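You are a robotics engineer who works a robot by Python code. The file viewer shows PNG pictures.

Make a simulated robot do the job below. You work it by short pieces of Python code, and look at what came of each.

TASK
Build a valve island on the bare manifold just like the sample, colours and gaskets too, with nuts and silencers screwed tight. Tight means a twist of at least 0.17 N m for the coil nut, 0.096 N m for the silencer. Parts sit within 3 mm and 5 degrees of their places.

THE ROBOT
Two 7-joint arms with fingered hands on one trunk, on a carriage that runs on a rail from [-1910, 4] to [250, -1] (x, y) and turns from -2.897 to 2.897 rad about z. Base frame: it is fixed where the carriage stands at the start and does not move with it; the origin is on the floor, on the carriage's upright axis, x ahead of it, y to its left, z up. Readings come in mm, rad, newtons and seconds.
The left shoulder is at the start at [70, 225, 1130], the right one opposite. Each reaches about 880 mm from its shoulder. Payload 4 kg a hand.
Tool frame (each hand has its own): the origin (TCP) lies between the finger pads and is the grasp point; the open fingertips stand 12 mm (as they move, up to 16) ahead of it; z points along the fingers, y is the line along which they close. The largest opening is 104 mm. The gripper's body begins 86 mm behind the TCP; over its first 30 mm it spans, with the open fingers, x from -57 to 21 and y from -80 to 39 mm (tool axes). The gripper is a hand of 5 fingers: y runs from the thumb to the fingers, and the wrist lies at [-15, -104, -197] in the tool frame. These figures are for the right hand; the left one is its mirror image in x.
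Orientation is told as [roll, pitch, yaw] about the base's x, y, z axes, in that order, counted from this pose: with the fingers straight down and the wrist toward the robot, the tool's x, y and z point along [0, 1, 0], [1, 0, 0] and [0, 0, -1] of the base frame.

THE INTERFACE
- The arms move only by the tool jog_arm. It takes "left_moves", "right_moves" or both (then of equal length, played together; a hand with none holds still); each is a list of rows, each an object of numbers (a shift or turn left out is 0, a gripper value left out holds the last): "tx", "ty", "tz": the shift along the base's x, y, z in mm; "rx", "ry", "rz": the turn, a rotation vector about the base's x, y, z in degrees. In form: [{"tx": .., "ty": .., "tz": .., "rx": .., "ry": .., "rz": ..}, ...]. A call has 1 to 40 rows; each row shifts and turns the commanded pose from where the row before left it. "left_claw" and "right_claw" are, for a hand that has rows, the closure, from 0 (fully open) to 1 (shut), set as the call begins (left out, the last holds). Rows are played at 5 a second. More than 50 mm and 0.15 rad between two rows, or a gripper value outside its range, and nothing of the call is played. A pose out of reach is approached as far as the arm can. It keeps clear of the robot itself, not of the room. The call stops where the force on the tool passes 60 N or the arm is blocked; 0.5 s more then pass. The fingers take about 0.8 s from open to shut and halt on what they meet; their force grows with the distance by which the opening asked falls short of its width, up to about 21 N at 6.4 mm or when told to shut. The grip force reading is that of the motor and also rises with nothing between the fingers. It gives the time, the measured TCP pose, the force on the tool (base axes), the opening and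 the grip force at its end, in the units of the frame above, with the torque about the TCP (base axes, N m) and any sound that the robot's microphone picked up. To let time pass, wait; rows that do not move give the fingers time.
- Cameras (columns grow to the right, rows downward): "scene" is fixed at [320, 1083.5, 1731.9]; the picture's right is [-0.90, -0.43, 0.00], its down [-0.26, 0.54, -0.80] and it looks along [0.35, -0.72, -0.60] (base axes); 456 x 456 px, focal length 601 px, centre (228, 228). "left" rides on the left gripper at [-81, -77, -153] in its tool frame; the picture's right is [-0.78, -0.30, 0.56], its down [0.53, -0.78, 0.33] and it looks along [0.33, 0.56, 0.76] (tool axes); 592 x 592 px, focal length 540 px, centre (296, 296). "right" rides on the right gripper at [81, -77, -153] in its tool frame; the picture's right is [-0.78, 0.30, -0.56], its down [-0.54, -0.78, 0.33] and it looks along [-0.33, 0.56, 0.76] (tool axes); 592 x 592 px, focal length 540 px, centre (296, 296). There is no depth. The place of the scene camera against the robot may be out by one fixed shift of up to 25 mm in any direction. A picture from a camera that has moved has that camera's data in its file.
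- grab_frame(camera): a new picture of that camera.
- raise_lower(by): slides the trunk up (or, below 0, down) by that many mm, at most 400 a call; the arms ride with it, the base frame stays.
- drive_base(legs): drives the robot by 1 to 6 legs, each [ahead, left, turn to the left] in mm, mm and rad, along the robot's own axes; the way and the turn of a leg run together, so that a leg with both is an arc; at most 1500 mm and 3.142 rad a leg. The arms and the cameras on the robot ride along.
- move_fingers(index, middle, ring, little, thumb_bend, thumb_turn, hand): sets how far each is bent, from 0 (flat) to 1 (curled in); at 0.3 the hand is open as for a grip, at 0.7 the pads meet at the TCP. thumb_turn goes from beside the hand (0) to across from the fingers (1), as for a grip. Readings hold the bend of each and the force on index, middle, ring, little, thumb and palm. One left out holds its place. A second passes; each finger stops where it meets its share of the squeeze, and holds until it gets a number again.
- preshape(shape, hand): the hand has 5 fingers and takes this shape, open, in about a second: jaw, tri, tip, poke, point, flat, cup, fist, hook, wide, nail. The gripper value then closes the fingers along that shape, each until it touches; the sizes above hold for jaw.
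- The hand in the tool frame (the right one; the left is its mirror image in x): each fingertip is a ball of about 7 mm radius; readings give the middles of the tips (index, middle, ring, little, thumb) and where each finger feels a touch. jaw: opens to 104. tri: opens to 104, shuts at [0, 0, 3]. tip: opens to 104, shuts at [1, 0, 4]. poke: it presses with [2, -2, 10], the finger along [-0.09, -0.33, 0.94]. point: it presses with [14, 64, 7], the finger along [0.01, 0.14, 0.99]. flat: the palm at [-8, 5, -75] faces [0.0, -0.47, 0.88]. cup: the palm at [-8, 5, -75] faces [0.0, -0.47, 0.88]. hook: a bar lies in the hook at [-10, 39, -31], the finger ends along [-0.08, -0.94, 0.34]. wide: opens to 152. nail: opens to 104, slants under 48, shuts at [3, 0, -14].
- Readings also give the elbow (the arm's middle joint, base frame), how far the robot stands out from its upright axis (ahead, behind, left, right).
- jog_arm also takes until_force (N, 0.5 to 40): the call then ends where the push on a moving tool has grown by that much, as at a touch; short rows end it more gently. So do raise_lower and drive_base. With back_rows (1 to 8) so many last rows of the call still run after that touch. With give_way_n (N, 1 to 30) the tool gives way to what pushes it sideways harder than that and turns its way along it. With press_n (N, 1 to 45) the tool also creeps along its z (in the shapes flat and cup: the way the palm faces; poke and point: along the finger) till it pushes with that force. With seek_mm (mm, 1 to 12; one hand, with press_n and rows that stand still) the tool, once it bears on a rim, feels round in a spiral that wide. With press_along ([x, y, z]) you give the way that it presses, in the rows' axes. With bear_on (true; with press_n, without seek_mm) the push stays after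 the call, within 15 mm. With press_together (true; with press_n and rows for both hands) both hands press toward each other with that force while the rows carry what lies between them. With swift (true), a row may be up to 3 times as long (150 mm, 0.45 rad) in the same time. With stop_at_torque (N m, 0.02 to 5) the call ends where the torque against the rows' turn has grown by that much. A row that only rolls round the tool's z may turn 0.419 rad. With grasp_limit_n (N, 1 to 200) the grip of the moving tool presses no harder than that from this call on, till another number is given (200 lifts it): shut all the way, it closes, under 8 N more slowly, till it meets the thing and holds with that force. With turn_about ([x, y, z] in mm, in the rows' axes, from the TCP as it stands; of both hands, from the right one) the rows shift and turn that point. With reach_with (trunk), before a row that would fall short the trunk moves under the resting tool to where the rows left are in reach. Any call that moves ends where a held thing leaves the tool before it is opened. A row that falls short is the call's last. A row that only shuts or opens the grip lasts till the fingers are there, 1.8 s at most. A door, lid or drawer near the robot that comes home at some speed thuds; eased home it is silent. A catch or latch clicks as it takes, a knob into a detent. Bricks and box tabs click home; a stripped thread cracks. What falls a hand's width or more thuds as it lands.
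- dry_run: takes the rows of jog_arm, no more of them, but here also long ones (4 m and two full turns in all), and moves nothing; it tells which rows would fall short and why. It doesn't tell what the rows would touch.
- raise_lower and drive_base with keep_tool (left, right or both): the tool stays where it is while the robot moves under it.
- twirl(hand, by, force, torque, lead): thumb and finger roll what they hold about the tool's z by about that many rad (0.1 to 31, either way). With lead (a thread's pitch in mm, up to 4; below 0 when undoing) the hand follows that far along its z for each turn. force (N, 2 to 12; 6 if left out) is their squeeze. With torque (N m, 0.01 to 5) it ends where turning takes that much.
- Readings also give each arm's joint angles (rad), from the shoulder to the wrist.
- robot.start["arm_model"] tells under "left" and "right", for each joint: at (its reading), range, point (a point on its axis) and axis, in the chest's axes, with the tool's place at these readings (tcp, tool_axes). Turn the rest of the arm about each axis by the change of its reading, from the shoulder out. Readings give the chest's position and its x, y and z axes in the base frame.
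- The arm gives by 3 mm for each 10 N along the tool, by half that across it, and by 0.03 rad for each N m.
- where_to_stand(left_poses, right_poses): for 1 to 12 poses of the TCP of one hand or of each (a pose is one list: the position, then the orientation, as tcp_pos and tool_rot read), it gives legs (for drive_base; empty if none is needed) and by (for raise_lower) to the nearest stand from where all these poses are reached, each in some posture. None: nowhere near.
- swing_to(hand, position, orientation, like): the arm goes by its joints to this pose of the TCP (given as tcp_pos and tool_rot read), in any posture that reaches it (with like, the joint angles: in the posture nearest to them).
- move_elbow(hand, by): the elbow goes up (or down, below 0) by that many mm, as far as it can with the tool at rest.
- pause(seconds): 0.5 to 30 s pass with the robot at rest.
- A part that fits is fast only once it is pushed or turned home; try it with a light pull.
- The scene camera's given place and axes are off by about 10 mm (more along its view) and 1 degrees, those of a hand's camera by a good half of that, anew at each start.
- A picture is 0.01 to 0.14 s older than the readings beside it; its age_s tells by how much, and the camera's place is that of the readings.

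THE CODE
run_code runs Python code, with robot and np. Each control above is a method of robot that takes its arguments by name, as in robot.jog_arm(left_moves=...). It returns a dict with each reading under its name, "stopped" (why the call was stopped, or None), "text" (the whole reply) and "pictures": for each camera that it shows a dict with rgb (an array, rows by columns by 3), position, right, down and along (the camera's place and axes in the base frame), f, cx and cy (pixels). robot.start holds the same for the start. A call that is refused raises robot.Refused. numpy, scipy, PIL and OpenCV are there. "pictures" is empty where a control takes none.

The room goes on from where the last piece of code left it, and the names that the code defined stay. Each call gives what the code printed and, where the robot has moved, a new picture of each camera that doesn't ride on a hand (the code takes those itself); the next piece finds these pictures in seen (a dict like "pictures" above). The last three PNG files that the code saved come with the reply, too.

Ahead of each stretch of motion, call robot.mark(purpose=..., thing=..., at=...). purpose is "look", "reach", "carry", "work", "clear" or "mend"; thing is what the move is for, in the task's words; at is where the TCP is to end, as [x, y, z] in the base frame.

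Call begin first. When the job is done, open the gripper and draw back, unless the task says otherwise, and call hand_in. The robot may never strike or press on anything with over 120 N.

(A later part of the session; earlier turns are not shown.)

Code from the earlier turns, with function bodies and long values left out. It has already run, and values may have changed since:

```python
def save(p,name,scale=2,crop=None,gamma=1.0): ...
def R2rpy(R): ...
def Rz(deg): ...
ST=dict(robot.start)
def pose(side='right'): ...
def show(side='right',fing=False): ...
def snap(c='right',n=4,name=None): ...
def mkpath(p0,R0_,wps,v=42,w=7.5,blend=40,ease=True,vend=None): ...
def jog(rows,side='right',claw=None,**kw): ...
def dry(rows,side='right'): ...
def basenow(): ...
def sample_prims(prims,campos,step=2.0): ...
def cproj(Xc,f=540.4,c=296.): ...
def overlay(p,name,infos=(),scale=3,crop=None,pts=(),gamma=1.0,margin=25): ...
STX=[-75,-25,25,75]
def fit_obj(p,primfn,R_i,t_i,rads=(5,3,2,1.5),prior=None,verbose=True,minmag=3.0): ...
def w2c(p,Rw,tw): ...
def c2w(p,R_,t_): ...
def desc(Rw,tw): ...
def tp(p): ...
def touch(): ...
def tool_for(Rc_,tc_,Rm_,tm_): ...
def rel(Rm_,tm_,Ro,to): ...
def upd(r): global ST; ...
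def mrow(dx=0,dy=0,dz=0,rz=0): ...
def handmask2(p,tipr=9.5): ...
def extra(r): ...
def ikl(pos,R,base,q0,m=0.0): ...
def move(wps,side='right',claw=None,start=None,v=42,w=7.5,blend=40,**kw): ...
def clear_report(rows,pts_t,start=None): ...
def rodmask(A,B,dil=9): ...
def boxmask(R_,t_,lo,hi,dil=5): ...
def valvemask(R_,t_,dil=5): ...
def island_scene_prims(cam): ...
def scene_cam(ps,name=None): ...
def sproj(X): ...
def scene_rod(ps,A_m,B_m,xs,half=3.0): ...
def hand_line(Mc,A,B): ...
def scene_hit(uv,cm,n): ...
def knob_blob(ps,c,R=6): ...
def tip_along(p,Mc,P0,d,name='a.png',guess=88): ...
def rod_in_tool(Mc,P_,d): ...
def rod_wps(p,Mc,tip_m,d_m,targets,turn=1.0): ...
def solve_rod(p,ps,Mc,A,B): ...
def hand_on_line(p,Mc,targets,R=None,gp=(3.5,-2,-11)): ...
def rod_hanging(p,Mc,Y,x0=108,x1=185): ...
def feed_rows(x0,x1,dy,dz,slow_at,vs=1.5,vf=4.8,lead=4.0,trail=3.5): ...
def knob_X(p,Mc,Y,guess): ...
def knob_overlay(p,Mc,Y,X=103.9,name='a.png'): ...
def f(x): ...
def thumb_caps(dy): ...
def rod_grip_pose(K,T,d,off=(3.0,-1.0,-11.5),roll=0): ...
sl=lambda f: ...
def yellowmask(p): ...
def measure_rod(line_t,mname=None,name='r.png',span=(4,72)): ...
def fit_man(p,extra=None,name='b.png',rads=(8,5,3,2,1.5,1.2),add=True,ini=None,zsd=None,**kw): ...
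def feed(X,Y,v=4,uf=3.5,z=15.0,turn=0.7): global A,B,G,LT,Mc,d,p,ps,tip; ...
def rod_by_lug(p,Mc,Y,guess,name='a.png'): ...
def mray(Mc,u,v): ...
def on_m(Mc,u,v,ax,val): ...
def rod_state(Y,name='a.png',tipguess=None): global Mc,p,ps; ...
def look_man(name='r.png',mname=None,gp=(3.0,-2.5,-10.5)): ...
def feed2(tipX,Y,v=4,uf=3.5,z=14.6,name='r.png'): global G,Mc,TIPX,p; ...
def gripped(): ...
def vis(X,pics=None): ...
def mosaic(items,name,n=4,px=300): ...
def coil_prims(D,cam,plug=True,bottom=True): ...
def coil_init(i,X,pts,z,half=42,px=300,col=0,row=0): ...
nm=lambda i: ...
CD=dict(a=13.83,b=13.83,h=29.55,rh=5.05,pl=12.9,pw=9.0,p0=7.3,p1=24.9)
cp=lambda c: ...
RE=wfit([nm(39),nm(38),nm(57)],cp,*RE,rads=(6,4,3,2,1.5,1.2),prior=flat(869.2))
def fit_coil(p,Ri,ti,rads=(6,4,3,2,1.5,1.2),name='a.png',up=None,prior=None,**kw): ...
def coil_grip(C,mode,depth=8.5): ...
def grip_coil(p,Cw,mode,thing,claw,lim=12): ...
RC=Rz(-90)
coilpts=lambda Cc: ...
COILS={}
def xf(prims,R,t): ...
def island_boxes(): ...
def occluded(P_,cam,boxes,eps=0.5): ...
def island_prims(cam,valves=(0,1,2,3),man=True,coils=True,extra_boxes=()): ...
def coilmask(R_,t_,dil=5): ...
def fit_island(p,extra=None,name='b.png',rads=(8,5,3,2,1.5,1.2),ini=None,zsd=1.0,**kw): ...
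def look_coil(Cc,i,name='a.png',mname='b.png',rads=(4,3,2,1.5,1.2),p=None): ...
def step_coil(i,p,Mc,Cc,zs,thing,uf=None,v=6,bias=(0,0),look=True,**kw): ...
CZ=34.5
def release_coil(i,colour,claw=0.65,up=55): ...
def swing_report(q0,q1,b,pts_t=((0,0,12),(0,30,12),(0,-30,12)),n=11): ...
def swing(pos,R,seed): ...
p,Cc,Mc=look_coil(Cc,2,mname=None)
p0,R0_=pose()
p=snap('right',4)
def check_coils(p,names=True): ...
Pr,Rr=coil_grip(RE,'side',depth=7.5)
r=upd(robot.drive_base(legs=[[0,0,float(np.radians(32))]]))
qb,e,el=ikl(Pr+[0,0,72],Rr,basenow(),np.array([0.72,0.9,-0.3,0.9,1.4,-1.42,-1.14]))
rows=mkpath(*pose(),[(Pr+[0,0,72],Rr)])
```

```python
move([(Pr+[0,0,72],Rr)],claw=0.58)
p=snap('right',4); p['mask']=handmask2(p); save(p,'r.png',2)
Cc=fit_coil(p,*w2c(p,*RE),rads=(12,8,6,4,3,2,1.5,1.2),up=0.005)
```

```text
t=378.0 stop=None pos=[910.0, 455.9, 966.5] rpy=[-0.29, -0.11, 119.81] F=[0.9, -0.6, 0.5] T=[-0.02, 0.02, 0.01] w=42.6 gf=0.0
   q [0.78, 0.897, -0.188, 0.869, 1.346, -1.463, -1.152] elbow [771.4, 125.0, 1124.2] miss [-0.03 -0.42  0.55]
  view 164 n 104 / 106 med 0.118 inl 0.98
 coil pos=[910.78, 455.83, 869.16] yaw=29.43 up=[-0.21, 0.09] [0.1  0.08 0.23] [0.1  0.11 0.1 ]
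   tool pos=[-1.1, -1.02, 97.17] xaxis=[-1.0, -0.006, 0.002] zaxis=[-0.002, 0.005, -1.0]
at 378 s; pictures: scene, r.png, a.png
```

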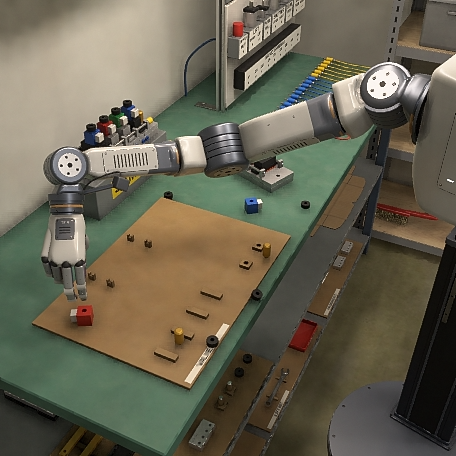

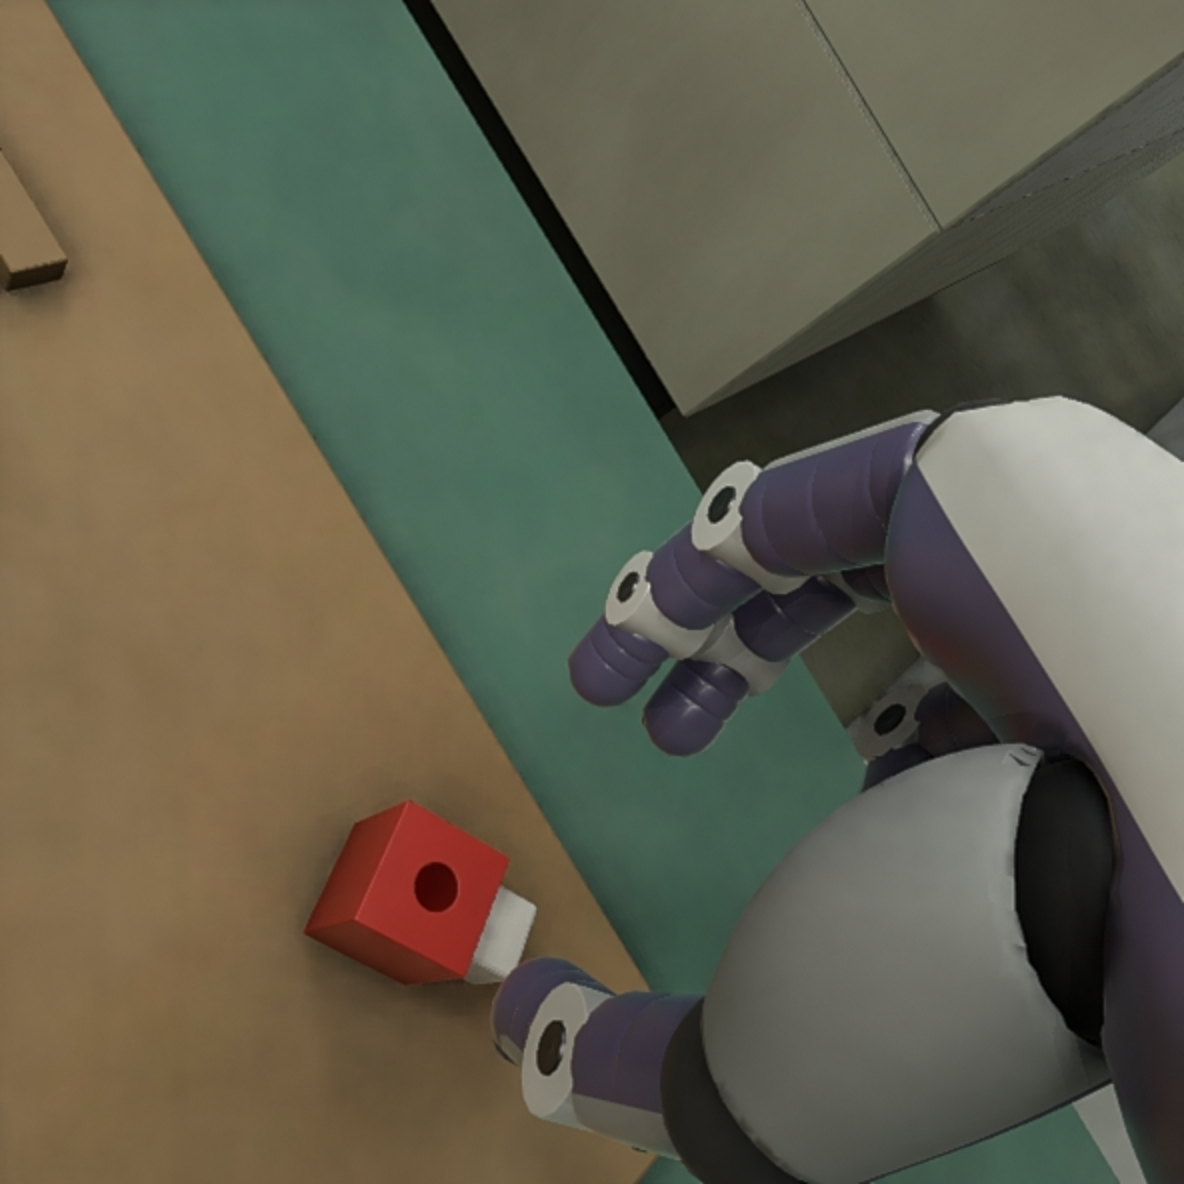

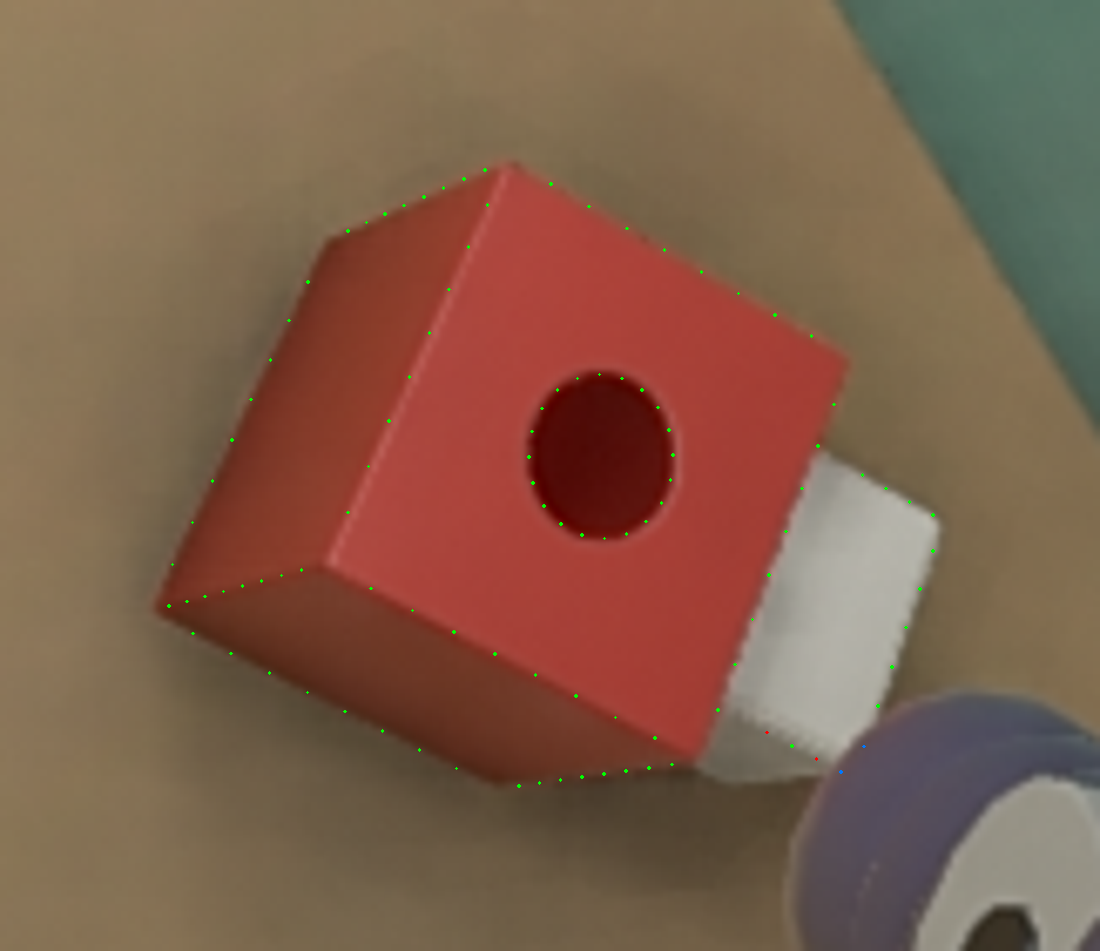

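```python
RE=c2w(p,*Cc)
_cg=coil_grip
def grip_coil(p,Cw,mode,thing,claw=None,lim=10,depth=8.5):
    tg,Rg=coil_grip(Cw,mode,depth)
    robot.mark(purpose='reach',thing=thing,at=[float(v) for v in tg])
    move([(tg-Rg[:,2]*22,Rg),(tg,None)],start=tp(p),v=20,blend=12,claw=claw); touch()
    assert not ST['stopped'] and not ST.get('right_touch')
    r=jog([{}]*4,claw=1.0,grasp_limit_n=lim); show(fing=True); touch()
    p=snap('right',3); p['mask']=handmask2(p); Cc=fit_coil(p,*w2c(p,*Cw),rads=(8,6,4,3,2,1.5,1.2)); return p,Cc
p,Cc=grip_coil(p,RE,'side','red coil',lim=9,depth=7.0); assert gripped()
pt,Rt=tool_for(*Cc,RC,(-25,0,90)); print(pt,np.degrees(R2rpy(Rt)))
b=basenow(); TH=35-b[1]; o=np.array([b[0],0,0])
pp=Rz(-TH)@(pt-o)+o; Rp=Rz(-TH)@Rt; print(pp,np.degrees(R2rpy(Rp)))
p0,R0_=pose(); wps=[(p0+[0,0,45],None),(pp+[0,0,3],Rp)]
rows=mkpath(p0,R0_,wps); print(dry(rows)['text'][:200]); clear_report(rows,coilpts(Cc))
```

```text
t=379.4 stop=None pos=[910.2, 457.4, 894.5] rpy=[-0.11, 0.4, 119.81] F=[-0.8, 0.8, -0.7] T=[-0.01, -0.02, -0.01] w=42.6 gf=0.0
   q [0.759, 0.824, -0.195, 0.707, 1.326, -1.363, -1.293] elbow [757.5, 139.7, 1107.8] miss [ 0.03  1.24 -0.51]
  touch None
t=381.4 stop=None pos=[910.4, 457.3, 894.8] rpy=[-0.11, 0.4, 119.75] F=[0.0, 0.1, -0.7] T=[0.01, -0.01, -0.02] w=23.3 gf=9.2
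  tips=[[8.4, 17.5, 3.8], [-9.3, 17.2, 5.0], [-24.1, -7.1, -63.2], [-35.8, -7.5, -68.0], [0.2, -21.4, 3.0]] ff=[4.0, 4.3, 0.0, 0.0, 8.2, 0.1] bend=[0.62, 0.62, 1.0, 1.0, 0.6, 1.0] q=[0.759, 0.824, -0.195, 0.709, 1.326, -1.361, -1.292] elbow=[757.5, 139.7, 1107.8]
  touch [[9.3, 12.6, 4.4], [-9.0, 13.2, 3.9], None, None, [-0.1, -14.9, 3.2]]
  view 165 n 71 / 106 med 0.117 inl 0.94
 coil pos=[911.43, 455.01, 869.68] yaw=29.37 up=[-0.1, 0.12] [0.09 0.09 0.18] [0.12 0.1  0.09]
   tool pos=[-0.16, -2.24, 25.47] xaxis=[-1.0, -0.005, 0.001] zaxis=[-0.001, -0.004, -1.0]
[ 856.71 -226.26 1006.54] [ -0.05   0.25 -19.7 ]
[ 847.42  249.97 1006.54] [-0.05  0.25 23.1 ]
every row is in reach
right fingertips at the last pose, as now bent (base frame): [[861.0, 265.0, 1006.0], [868.0, 248.0, 1006.0], [851.0, 225.0, 1073.0], [856.0, 214.0, 1078.0], [829.0, 241.0, 1007.
[910. 457. 906.] [ 0.76  0.84 -0.19  0.74  1.33 -1.38 -1.26] 0.0 [ 760.  137. 1110.] held: sample 323 man 603 zmin 881 | hand: sample 240 man 516 | arm: man 349
[909. 454. 939.] [ 0.73  0.88 -0.18  0.86  1.34 -1.41 -1.15] 0.0 [ 767.  124. 1115.] held: sample 320 man 600 zmin 913 | hand: sample 245 man 523 | arm: man 340
[905. 440. 946.] [ 0.58  0.93 -0.1   1.05  1.34 -1.36 -0.96] 0.0 [ 772.   90. 1104.] held: sample 307 man 585 zmin 920 | hand: sample 237 man 516 | arm: man 306
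[900. 424. 951.] [ 0.43  0.97 -0.02  1.21  1.32 -1.29 -0.77] 0.0 [ 774.   57. 1098.] held: sample 292 man 569 zmin 926 | hand: sample 224 man 510 | arm: man 276
[896. 409. 956.] [ 0.29  1.    0.07  1.35  1.28 -1.25 -0.58] 0.0 [ 775.   30. 1096.] held: sample 280 man 554 zmin 931 | hand: sample 211 man 507 | arm: man 253
[891. 393. 961.] [ 0.16  1.01  0.16  1.48  1.21 -1.22 -0.4 ] 0.0 [ 773.    6. 1093.] held: sample 268 man 540 zmin 936 | hand: sample 203 man 495 | arm: man 234
[886. 378. 967.] [ 0.04  1.01  0.26  1.59  1.12 -1.22 -0.22] 0.0 [ 768.  -14. 1088.] held: sample 258 man 525 zmin 941 | hand: sample 198 man 483 | arm: man 218
[882. 362. 972.] [-0.05  0.98  0.35  1.7   1.02 -1.25 -0.05] 0.0 [ 761.  -30. 1081.] held: sample 250 man 508 zmin 946 | hand: sample 199 man 468 | arm: man 203
[877. 347. 977.] [-0.11  0.95  0.43  1.79  0.92 -1.29  0.1 ] 0.0 [ 753.  -42. 1073.] held: sample 244 man 489 zmin 951 | hand: sample 205 man 449 | arm: man 191
[872. 331. 982.] [-0.16  0.92  0.48  1.88  0.83 -1.35  0.24] 0.0 [ 745.  -52. 1064.] held: sample 239 man 470 zmin 957 | hand: sample 214 man 431 | arm: man 182
[867. 316. 987.] [-0.19  0.88  0.53  1.95  0.74 -1.42  0.37] 0.0 [ 737.  -59. 1057.] held: sample 236 man 452 zmin 962 | hand: sample 212 man 415 | arm: man 174
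[863. 301. 992.] [-0.22  0.85  0.56  2.02  0.66 -1.5   0.49] 0.0 [ 730.  -64. 1051.] held: sample 230 man 435 zmin 967 | hand: sample 199 man 402 | arm: man 169
[858. 285. 998.] [-0.23  0.83  0.58  2.09  0.59 -1.58  0.6 ] 0.0 [ 724.  -68. 1045.] held: sample 225 man 418 zmin 972 | hand: sample 188 man 391 | arm: man 165
[ 853.  270. 1003.] [-0.24  0.81  0.6   2.14  0.52 -1.67  0.71] 0.0 [ 719.  -70. 1040.] held: sample 223 man 402 zmin 977 | hand: sample 182 man 382 | arm: man 163
[ 849.  254. 1008.] [-0.25  0.79  0.61  2.19  0.47 -1.76  0.81] 0.0 [ 715.  -71. 1037.] held: sample 223 man 387 zmin 983 | hand: sample 180 man 375 | arm: man 162
[ 847.  250. 1010.] [-0.25  0.79  0.61  2.2   0.45 -1.79  0.83] 0.0 [ 714.  -71. 1036.] held: sample 224 man 382 zmin 984 | hand: sample 180 man 374 | arm: man 162
at 381 s; pictures: scene, a.png
```

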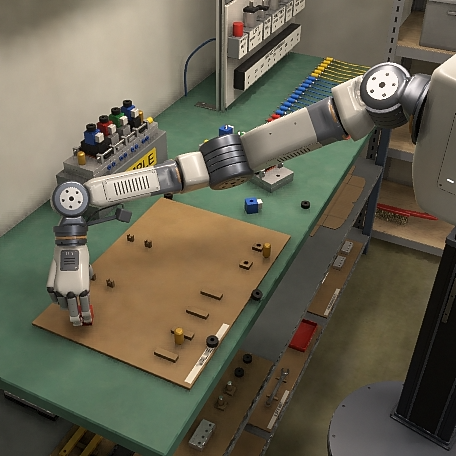

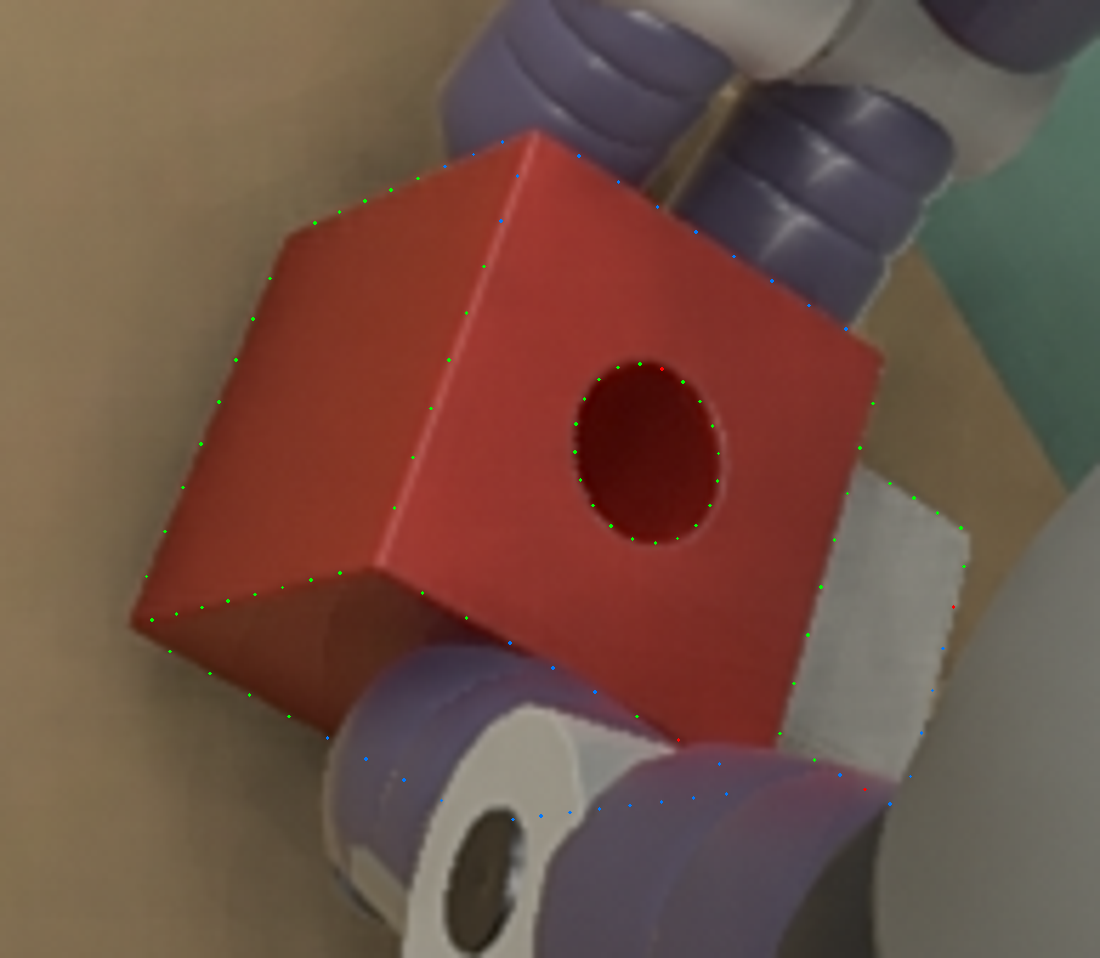

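```python
robot.mark(purpose='carry',thing='red coil',at=[float(v) for v in pt])
move(wps); touch(); assert gripped() and pose()[0][2]>1003
r=upd(robot.drive_base(legs=[[0,0,float(np.radians(TH))]])); show(); print(basenow()); extra(r); touch()
p,Cc,Mc=look_coil(Cc,1)
```

```text
t=385.1 stop=None pos=[847.4, 251.3, 1010.8] rpy=[0.17, 0.17, 22.86] F=[-0.5, 0.2, -1.4] T=[0.0, 0.0, 0.01] w=23.4 gf=9.0
   q [-0.367, 0.908, 0.623, 2.206, 0.539, -1.717, 0.976] elbow [735.2, -95.4, 1072.6] miss [-0.02  1.33  1.26]
  touch [[9.1, 11.8, 3.6], [-9.0, 11.8, 4.1], None, None, [0.0, -15.7, 3.3]]
t=387.6 stop=None pos=[857.3, -223.7, 1010.3] rpy=[-0.06, 0.06, -19.71] F=[-0.1, 0.1, -1.5] T=[-0.02, 0.04, -0.01] w=22.6 gf=8.8
(243.2, np.float64(35.114061751713066), 1263.9)
  >> []
  touch [[9.9, 11.8, 3.2], [-8.6, 13.0, 4.1], None, None, [-0.1, -14.1, 3.2]]
  view 166 n 70 / 106 med 0.232 inl 0.91
 coil pos=[855.48, -224.06, 984.2] yaw=-108.49 up=[0.39, -0.41] [0.1  0.1  0.21] [0.15 0.12 0.13]
   tool pos=[-0.14, -2.32, 26.19] xaxis=[-1.0, 0.021, 0.006] zaxis=[-0.006, 0.007, -1.0]
  view 166 n 149 / 174 med 0.162 inl 0.87
 island pos=[878.12, -233.16, 890.7] yaw=-20.00 up=[0.02, -0.28] [0.06 0.04 0.15] [0.1  0.05 0.02]
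  view 166 n 90 / 111 med 0.228 inl 0.86
 island pos=[877.4, -233.73, 891.24] yaw=-20.35 up=[0.2, -0.13] [0.13 0.17 0.24] [0.18 0.16 0.1 ]
coil vs manifold pos=[-24.58, 1.23, 93.45] yaw=-88.50 up=[0.4, -0.0]
coil vs valve    pos=[-24.28, 1.52, 92.87] yaw=-88.15 up=[0.28, -0.2]
at 388 s; pictures: scene, a.png, b.png, c.png
```

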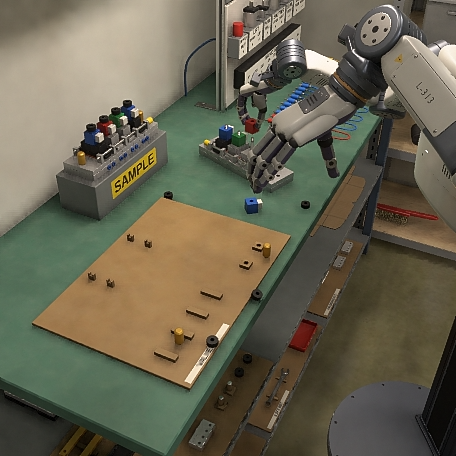

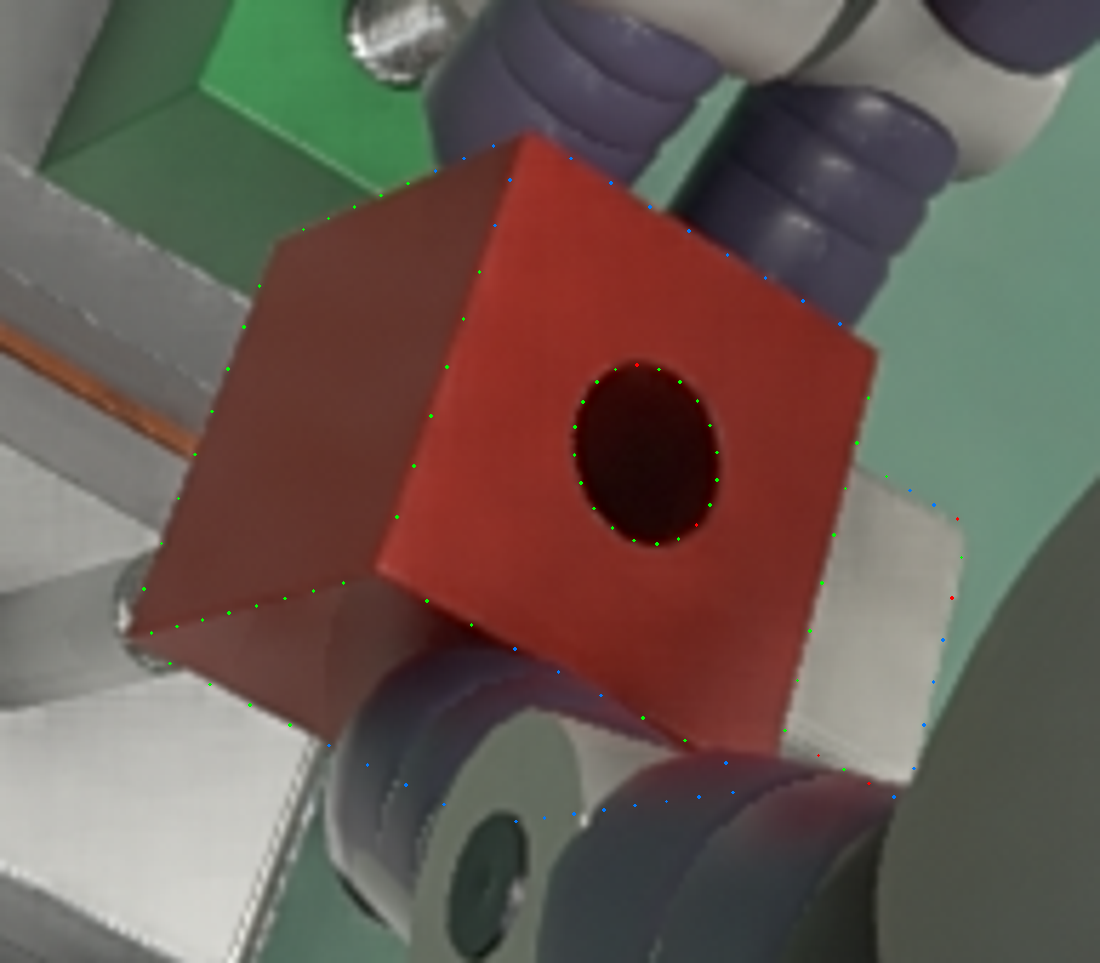

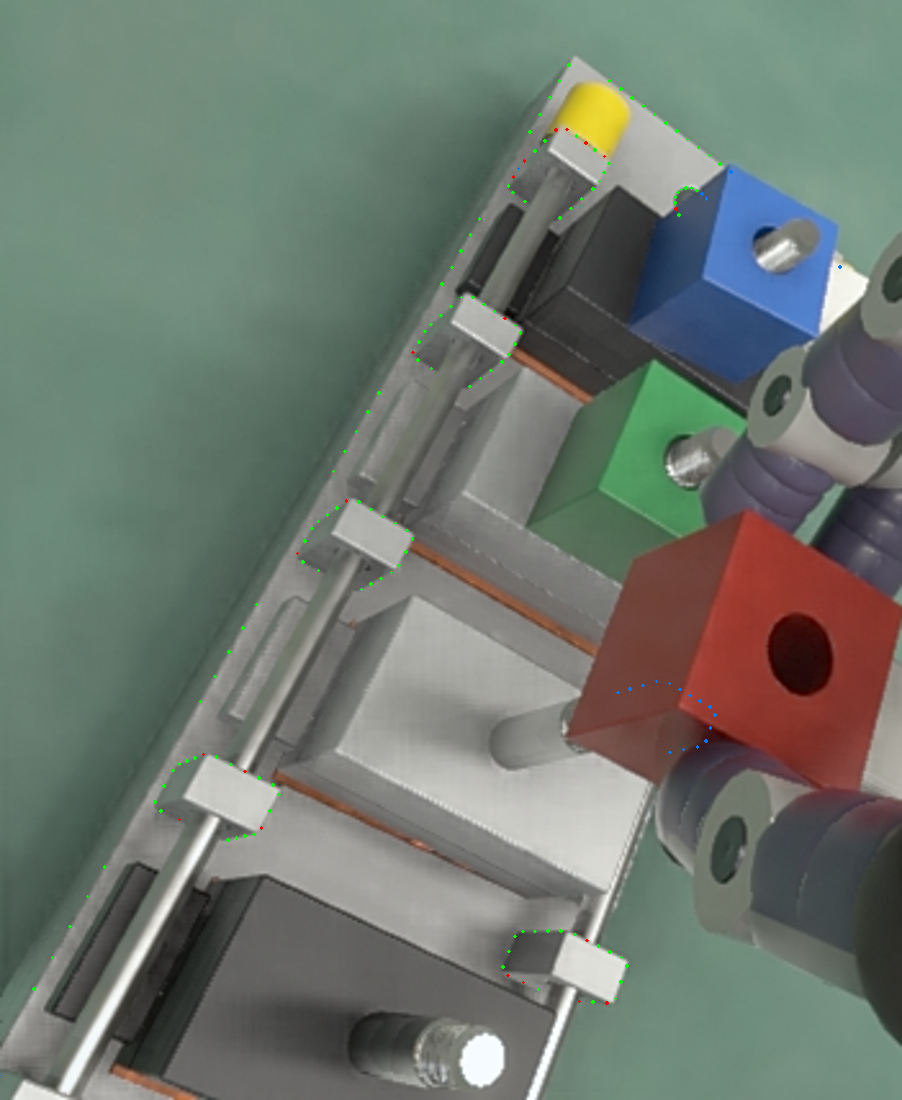

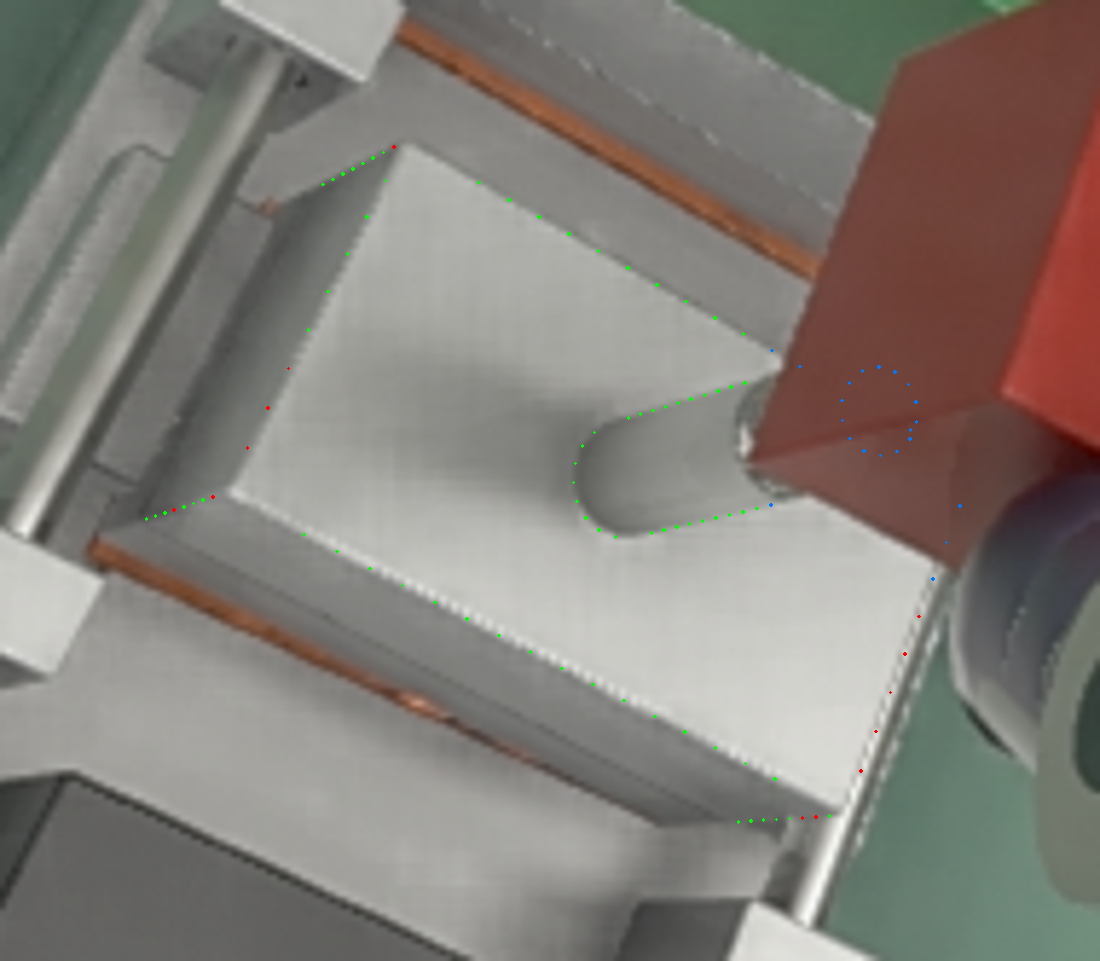

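```python
RC0=RC.copy(); RC=Rz(-89.3)
p,Cc,Mc=step_coil(1,p,Mc,Cc,[81,66,39.5],'red coil',uf=6,v=5,bias=(0,0.3)); RC=RC0; show(fing=True)
```

```text
t=391.0 stop=None pos=[856.2, -226.2, 956.2] rpy=[-0.57, -0.23, -20.51] F=[0.3, -1.3, -0.8] T=[0.0, 0.01, 0.01] w=22.5 gf=9.5
   q [-0.41, 0.833, 0.525, 2.166, 0.412, -1.599, 0.997] elbow [517.2, -396.7, 1056.5] miss [-0.42 -0.94 -0.54]
  touch [[10.4, 12.7, 4.9], [-8.6, 12.4, 3.9], None, None, [1.0, -15.4, 2.8]]
  view 167 n 66 / 106 med 0.204 inl 0.8
 coil pos=[853.99, -225.76, 930.12] yaw=-110.75 up=[0.19, 0.16] [0.1  0.11 0.2 ] [0.17 0.11 0.13]
   tool pos=[0.23, -2.61, 26.06] xaxis=[-1.0, -0.004, 0.005] zaxis=[-0.005, 0.007, -1.0]
  view 167 n 131 / 155 med 0.206 inl 0.91
 island pos=[878.08, -234.65, 890.98] yaw=-20.02 up=[0.1, -0.23] [0.06 0.04 0.13] [0.09 0.04 0.02]
  view 167 n 29 / 110 med 0.214 inl 0.76
 island pos=[878.34, -235.04, 890.98] yaw=-18.87 up=[0.11, 0.12] [0.23 0.17 0.29] [0.19 0.21 0.18]
coil vs manifold pos=[-25.8, 0.23, 39.06] yaw=-90.72 up=[-0.05, 0.39]
coil vs valve    pos=[-26.1, 0.8, 39.11] yaw=-91.88 up=[0.06, 0.06]
t=391.0 stop=None pos=[856.2, -226.2, 956.2] rpy=[-0.57, -0.23, -20.51] F=[0.3, -1.3, -0.8] T=[0.0, 0.01, 0.01] w=22.5 gf=9.5
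  tips=[[9.9, 16.9, 3.8], [-8.7, 17.2, 3.4], [-25.2, -3.7, -64.9], [-36.3, -5.4, -71.4], [0.8, -21.1, 3.1]] ff=[4.0, 4.1, 0.0, 0.0, 7.9, 0.0] bend=[0.62, 0.62, 1.0, 1.0, 0.6, 1.0] q=[-0.41, 0.833, 0.525, 2.166, 0.412, -1.599, 0.997] elbow=[517.2, -396.7, 1056.5]
at 391 s; pictures: scene, a.png, b.png, c.png
```

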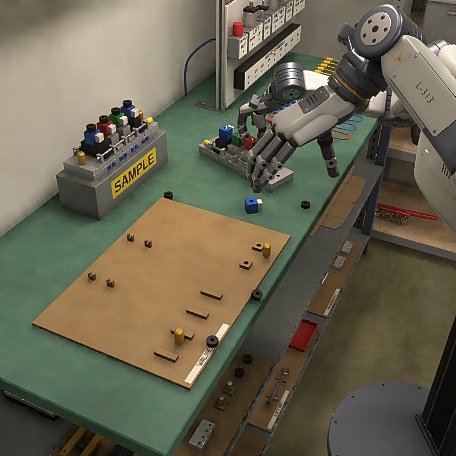

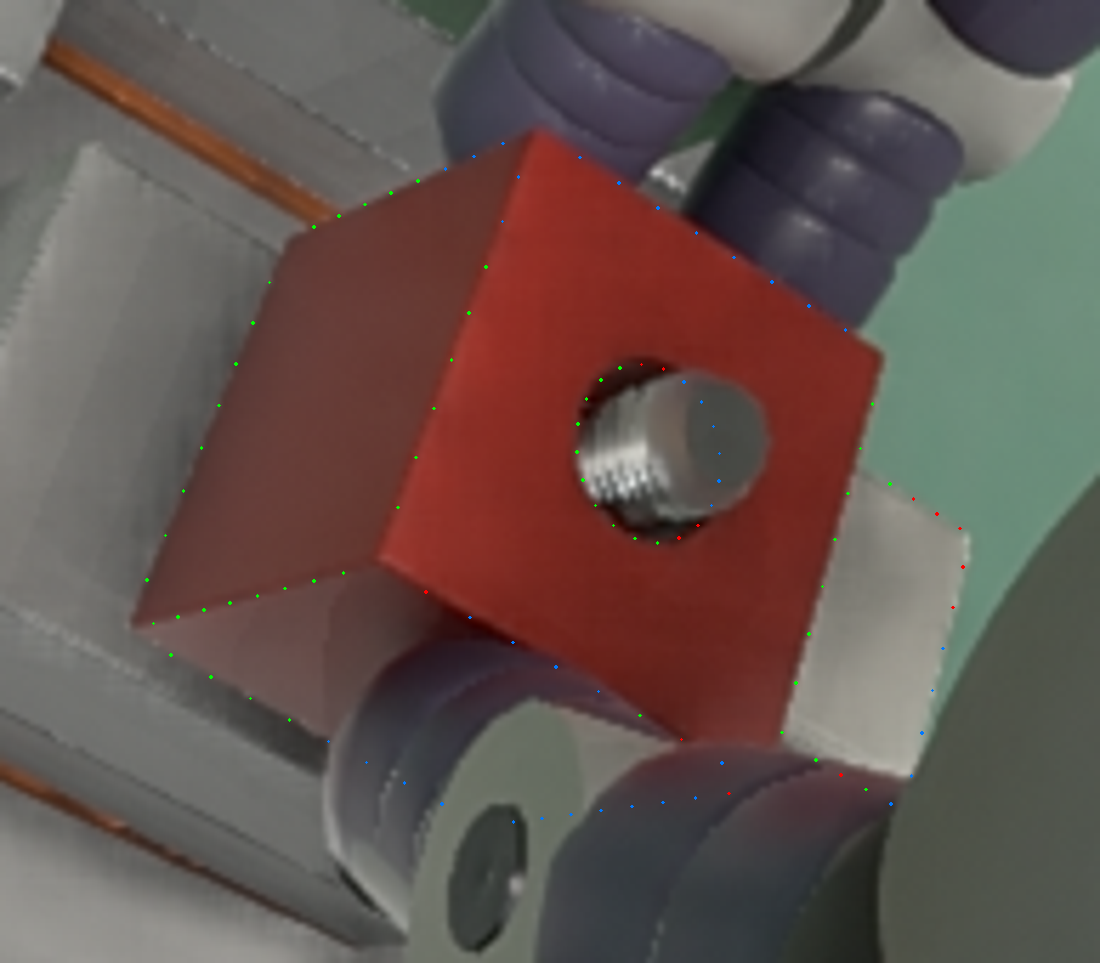

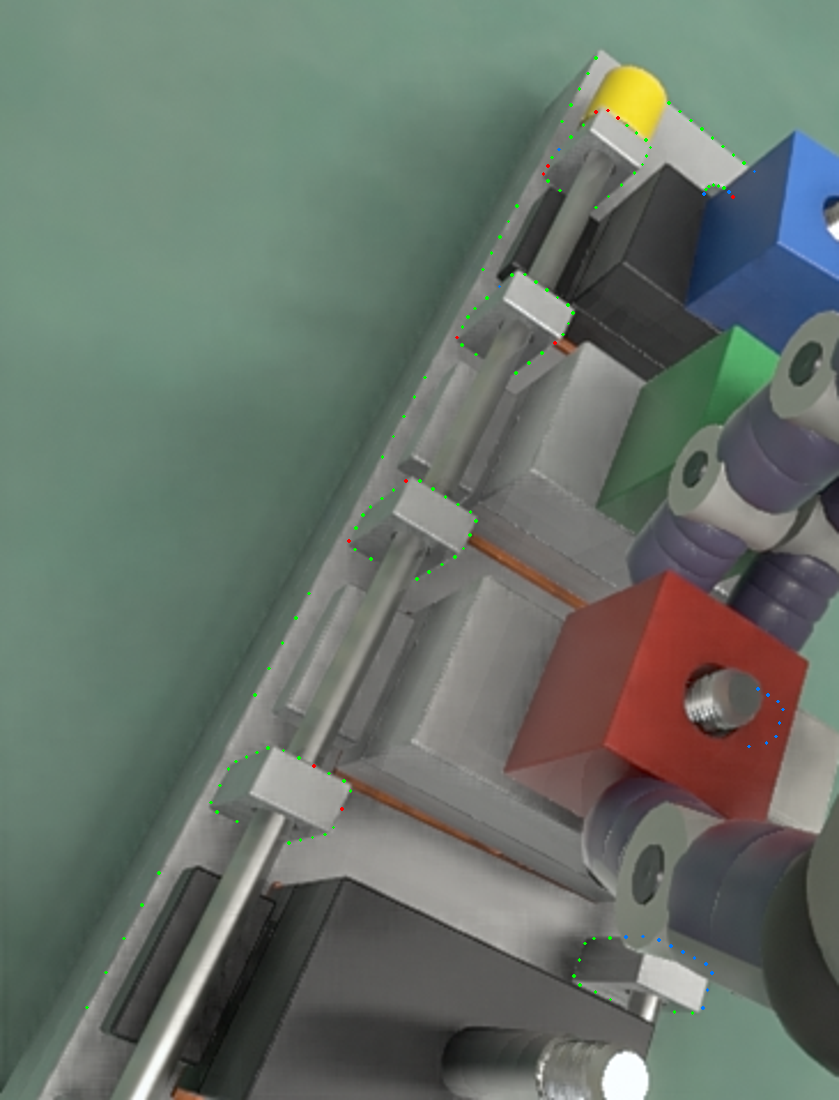

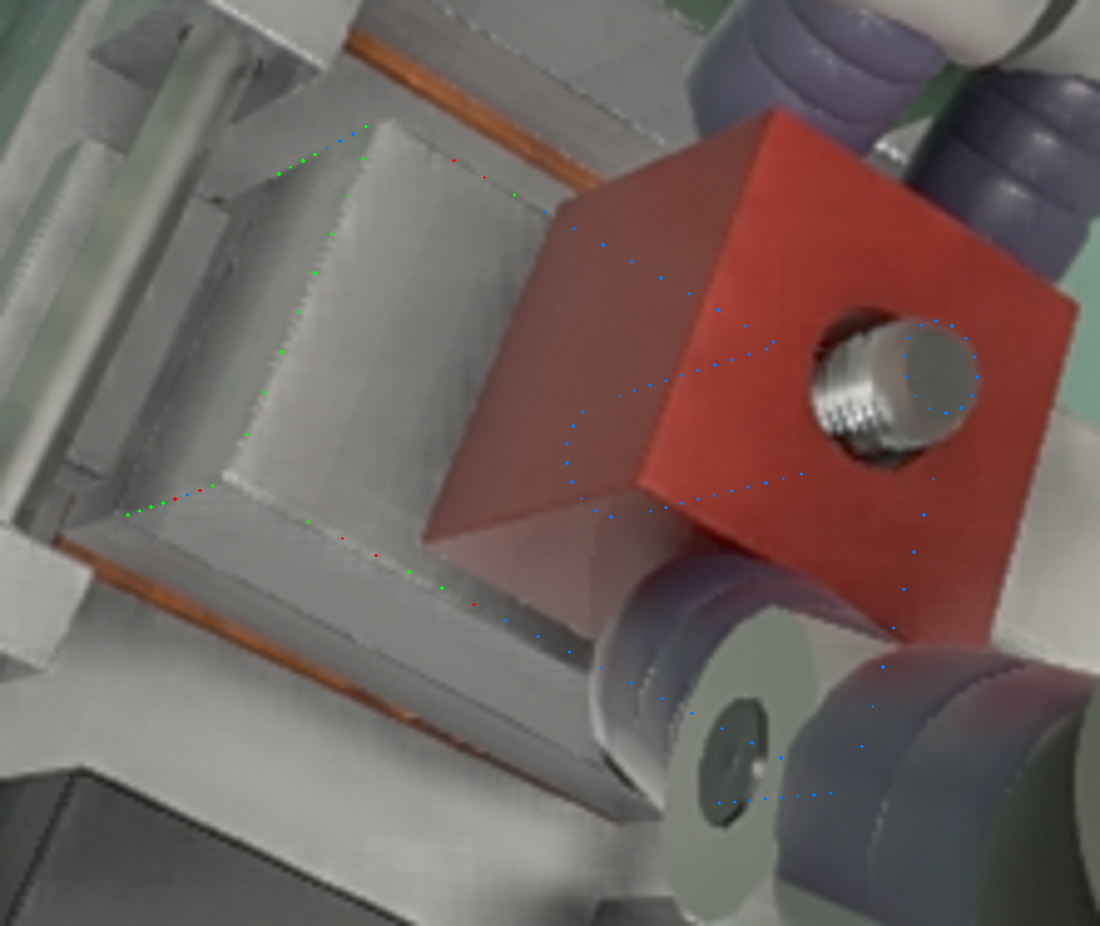

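```python
p0,_=pose(); robot.mark(purpose='clear',thing='red coil',at=[float(p0[0]),float(p0[1]),float(p0[2]+55)])
r=jog([mrow(dx=-1.5,dz=0.5,rz=1.5),{}],claw=0.69); COILS[1]='red'; show(fing=True); touch()
p0,R0_=pose()
move([(p0+[0,0,55],None)],v=30,blend=15); touch()
p=snap('right',4); p['mask']=handmask2(p); save(p,'r.png',2); Mm=check_coils(p)
```

```text
t=391.9 stop=None pos=[854.6, -224.2, 956.1] rpy=[-0.57, -0.29, -19.54] F=[0.0, -0.2, -0.4] T=[0.02, 0.01, 0.01] w=29.0 gf=0.1
  tips=[[9.4, 21.7, 5.5], [-9.1, 22.2, 4.3], [-25.2, -3.7, -64.9], [-36.3, -5.4, -71.4], [-0.2, -24.8, 2.9]] ff=[0.1, 0.1, 0.1, 0.0, 0.0, 0.0] bend=[0.58, 0.59, 1.0, 1.0, 0.57, 1.0] q=[-0.419, 0.831, 0.532, 2.173, 0.421, -1.592, 0.984] elbow=[519.2, -399.7, 1054.9]
  touch None
t=393.2 stop=None pos=[854.6, -223.7, 1012.3] rpy=[-0.46, -0.52, -19.42] F=[-0.6, -0.4, 0.6] T=[-0.01, -0.04, 0.01] w=30.8 gf=0.0
   q [-0.372, 0.909, 0.614, 2.218, 0.527, -1.721, 0.976] elbow [540.4, -404.2, 1069.9] miss [0.  0.5 1.2]
  touch None
  view 168 n 153 / 169 med 0.158 inl 0.88
 island pos=[877.87, -234.41, 891.46] yaw=-20.04 up=[-0.08, -0.16] [0.06 0.04 0.13] [0.09 0.04 0.02]
 coil 1 red pos=[-26.04, 0.41, 34.24] yaw=-88.48 up=[0.17, 0.06] n 76 inl 0.93 sdyaw 0.11
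 coil 2 green pos=[24.39, 1.06, 35.01] yaw=-88.97 up=[-0.41, 0.09] n 71 inl 0.89 sdyaw 0.17
 coil 3 blue pos=[75.25, 1.32, 34.95] yaw=-81.01 up=[-0.13, 0.24] n 76 inl 0.96 sdyaw 0.15
at 393 s; pictures: scene, r.png, c.png
```

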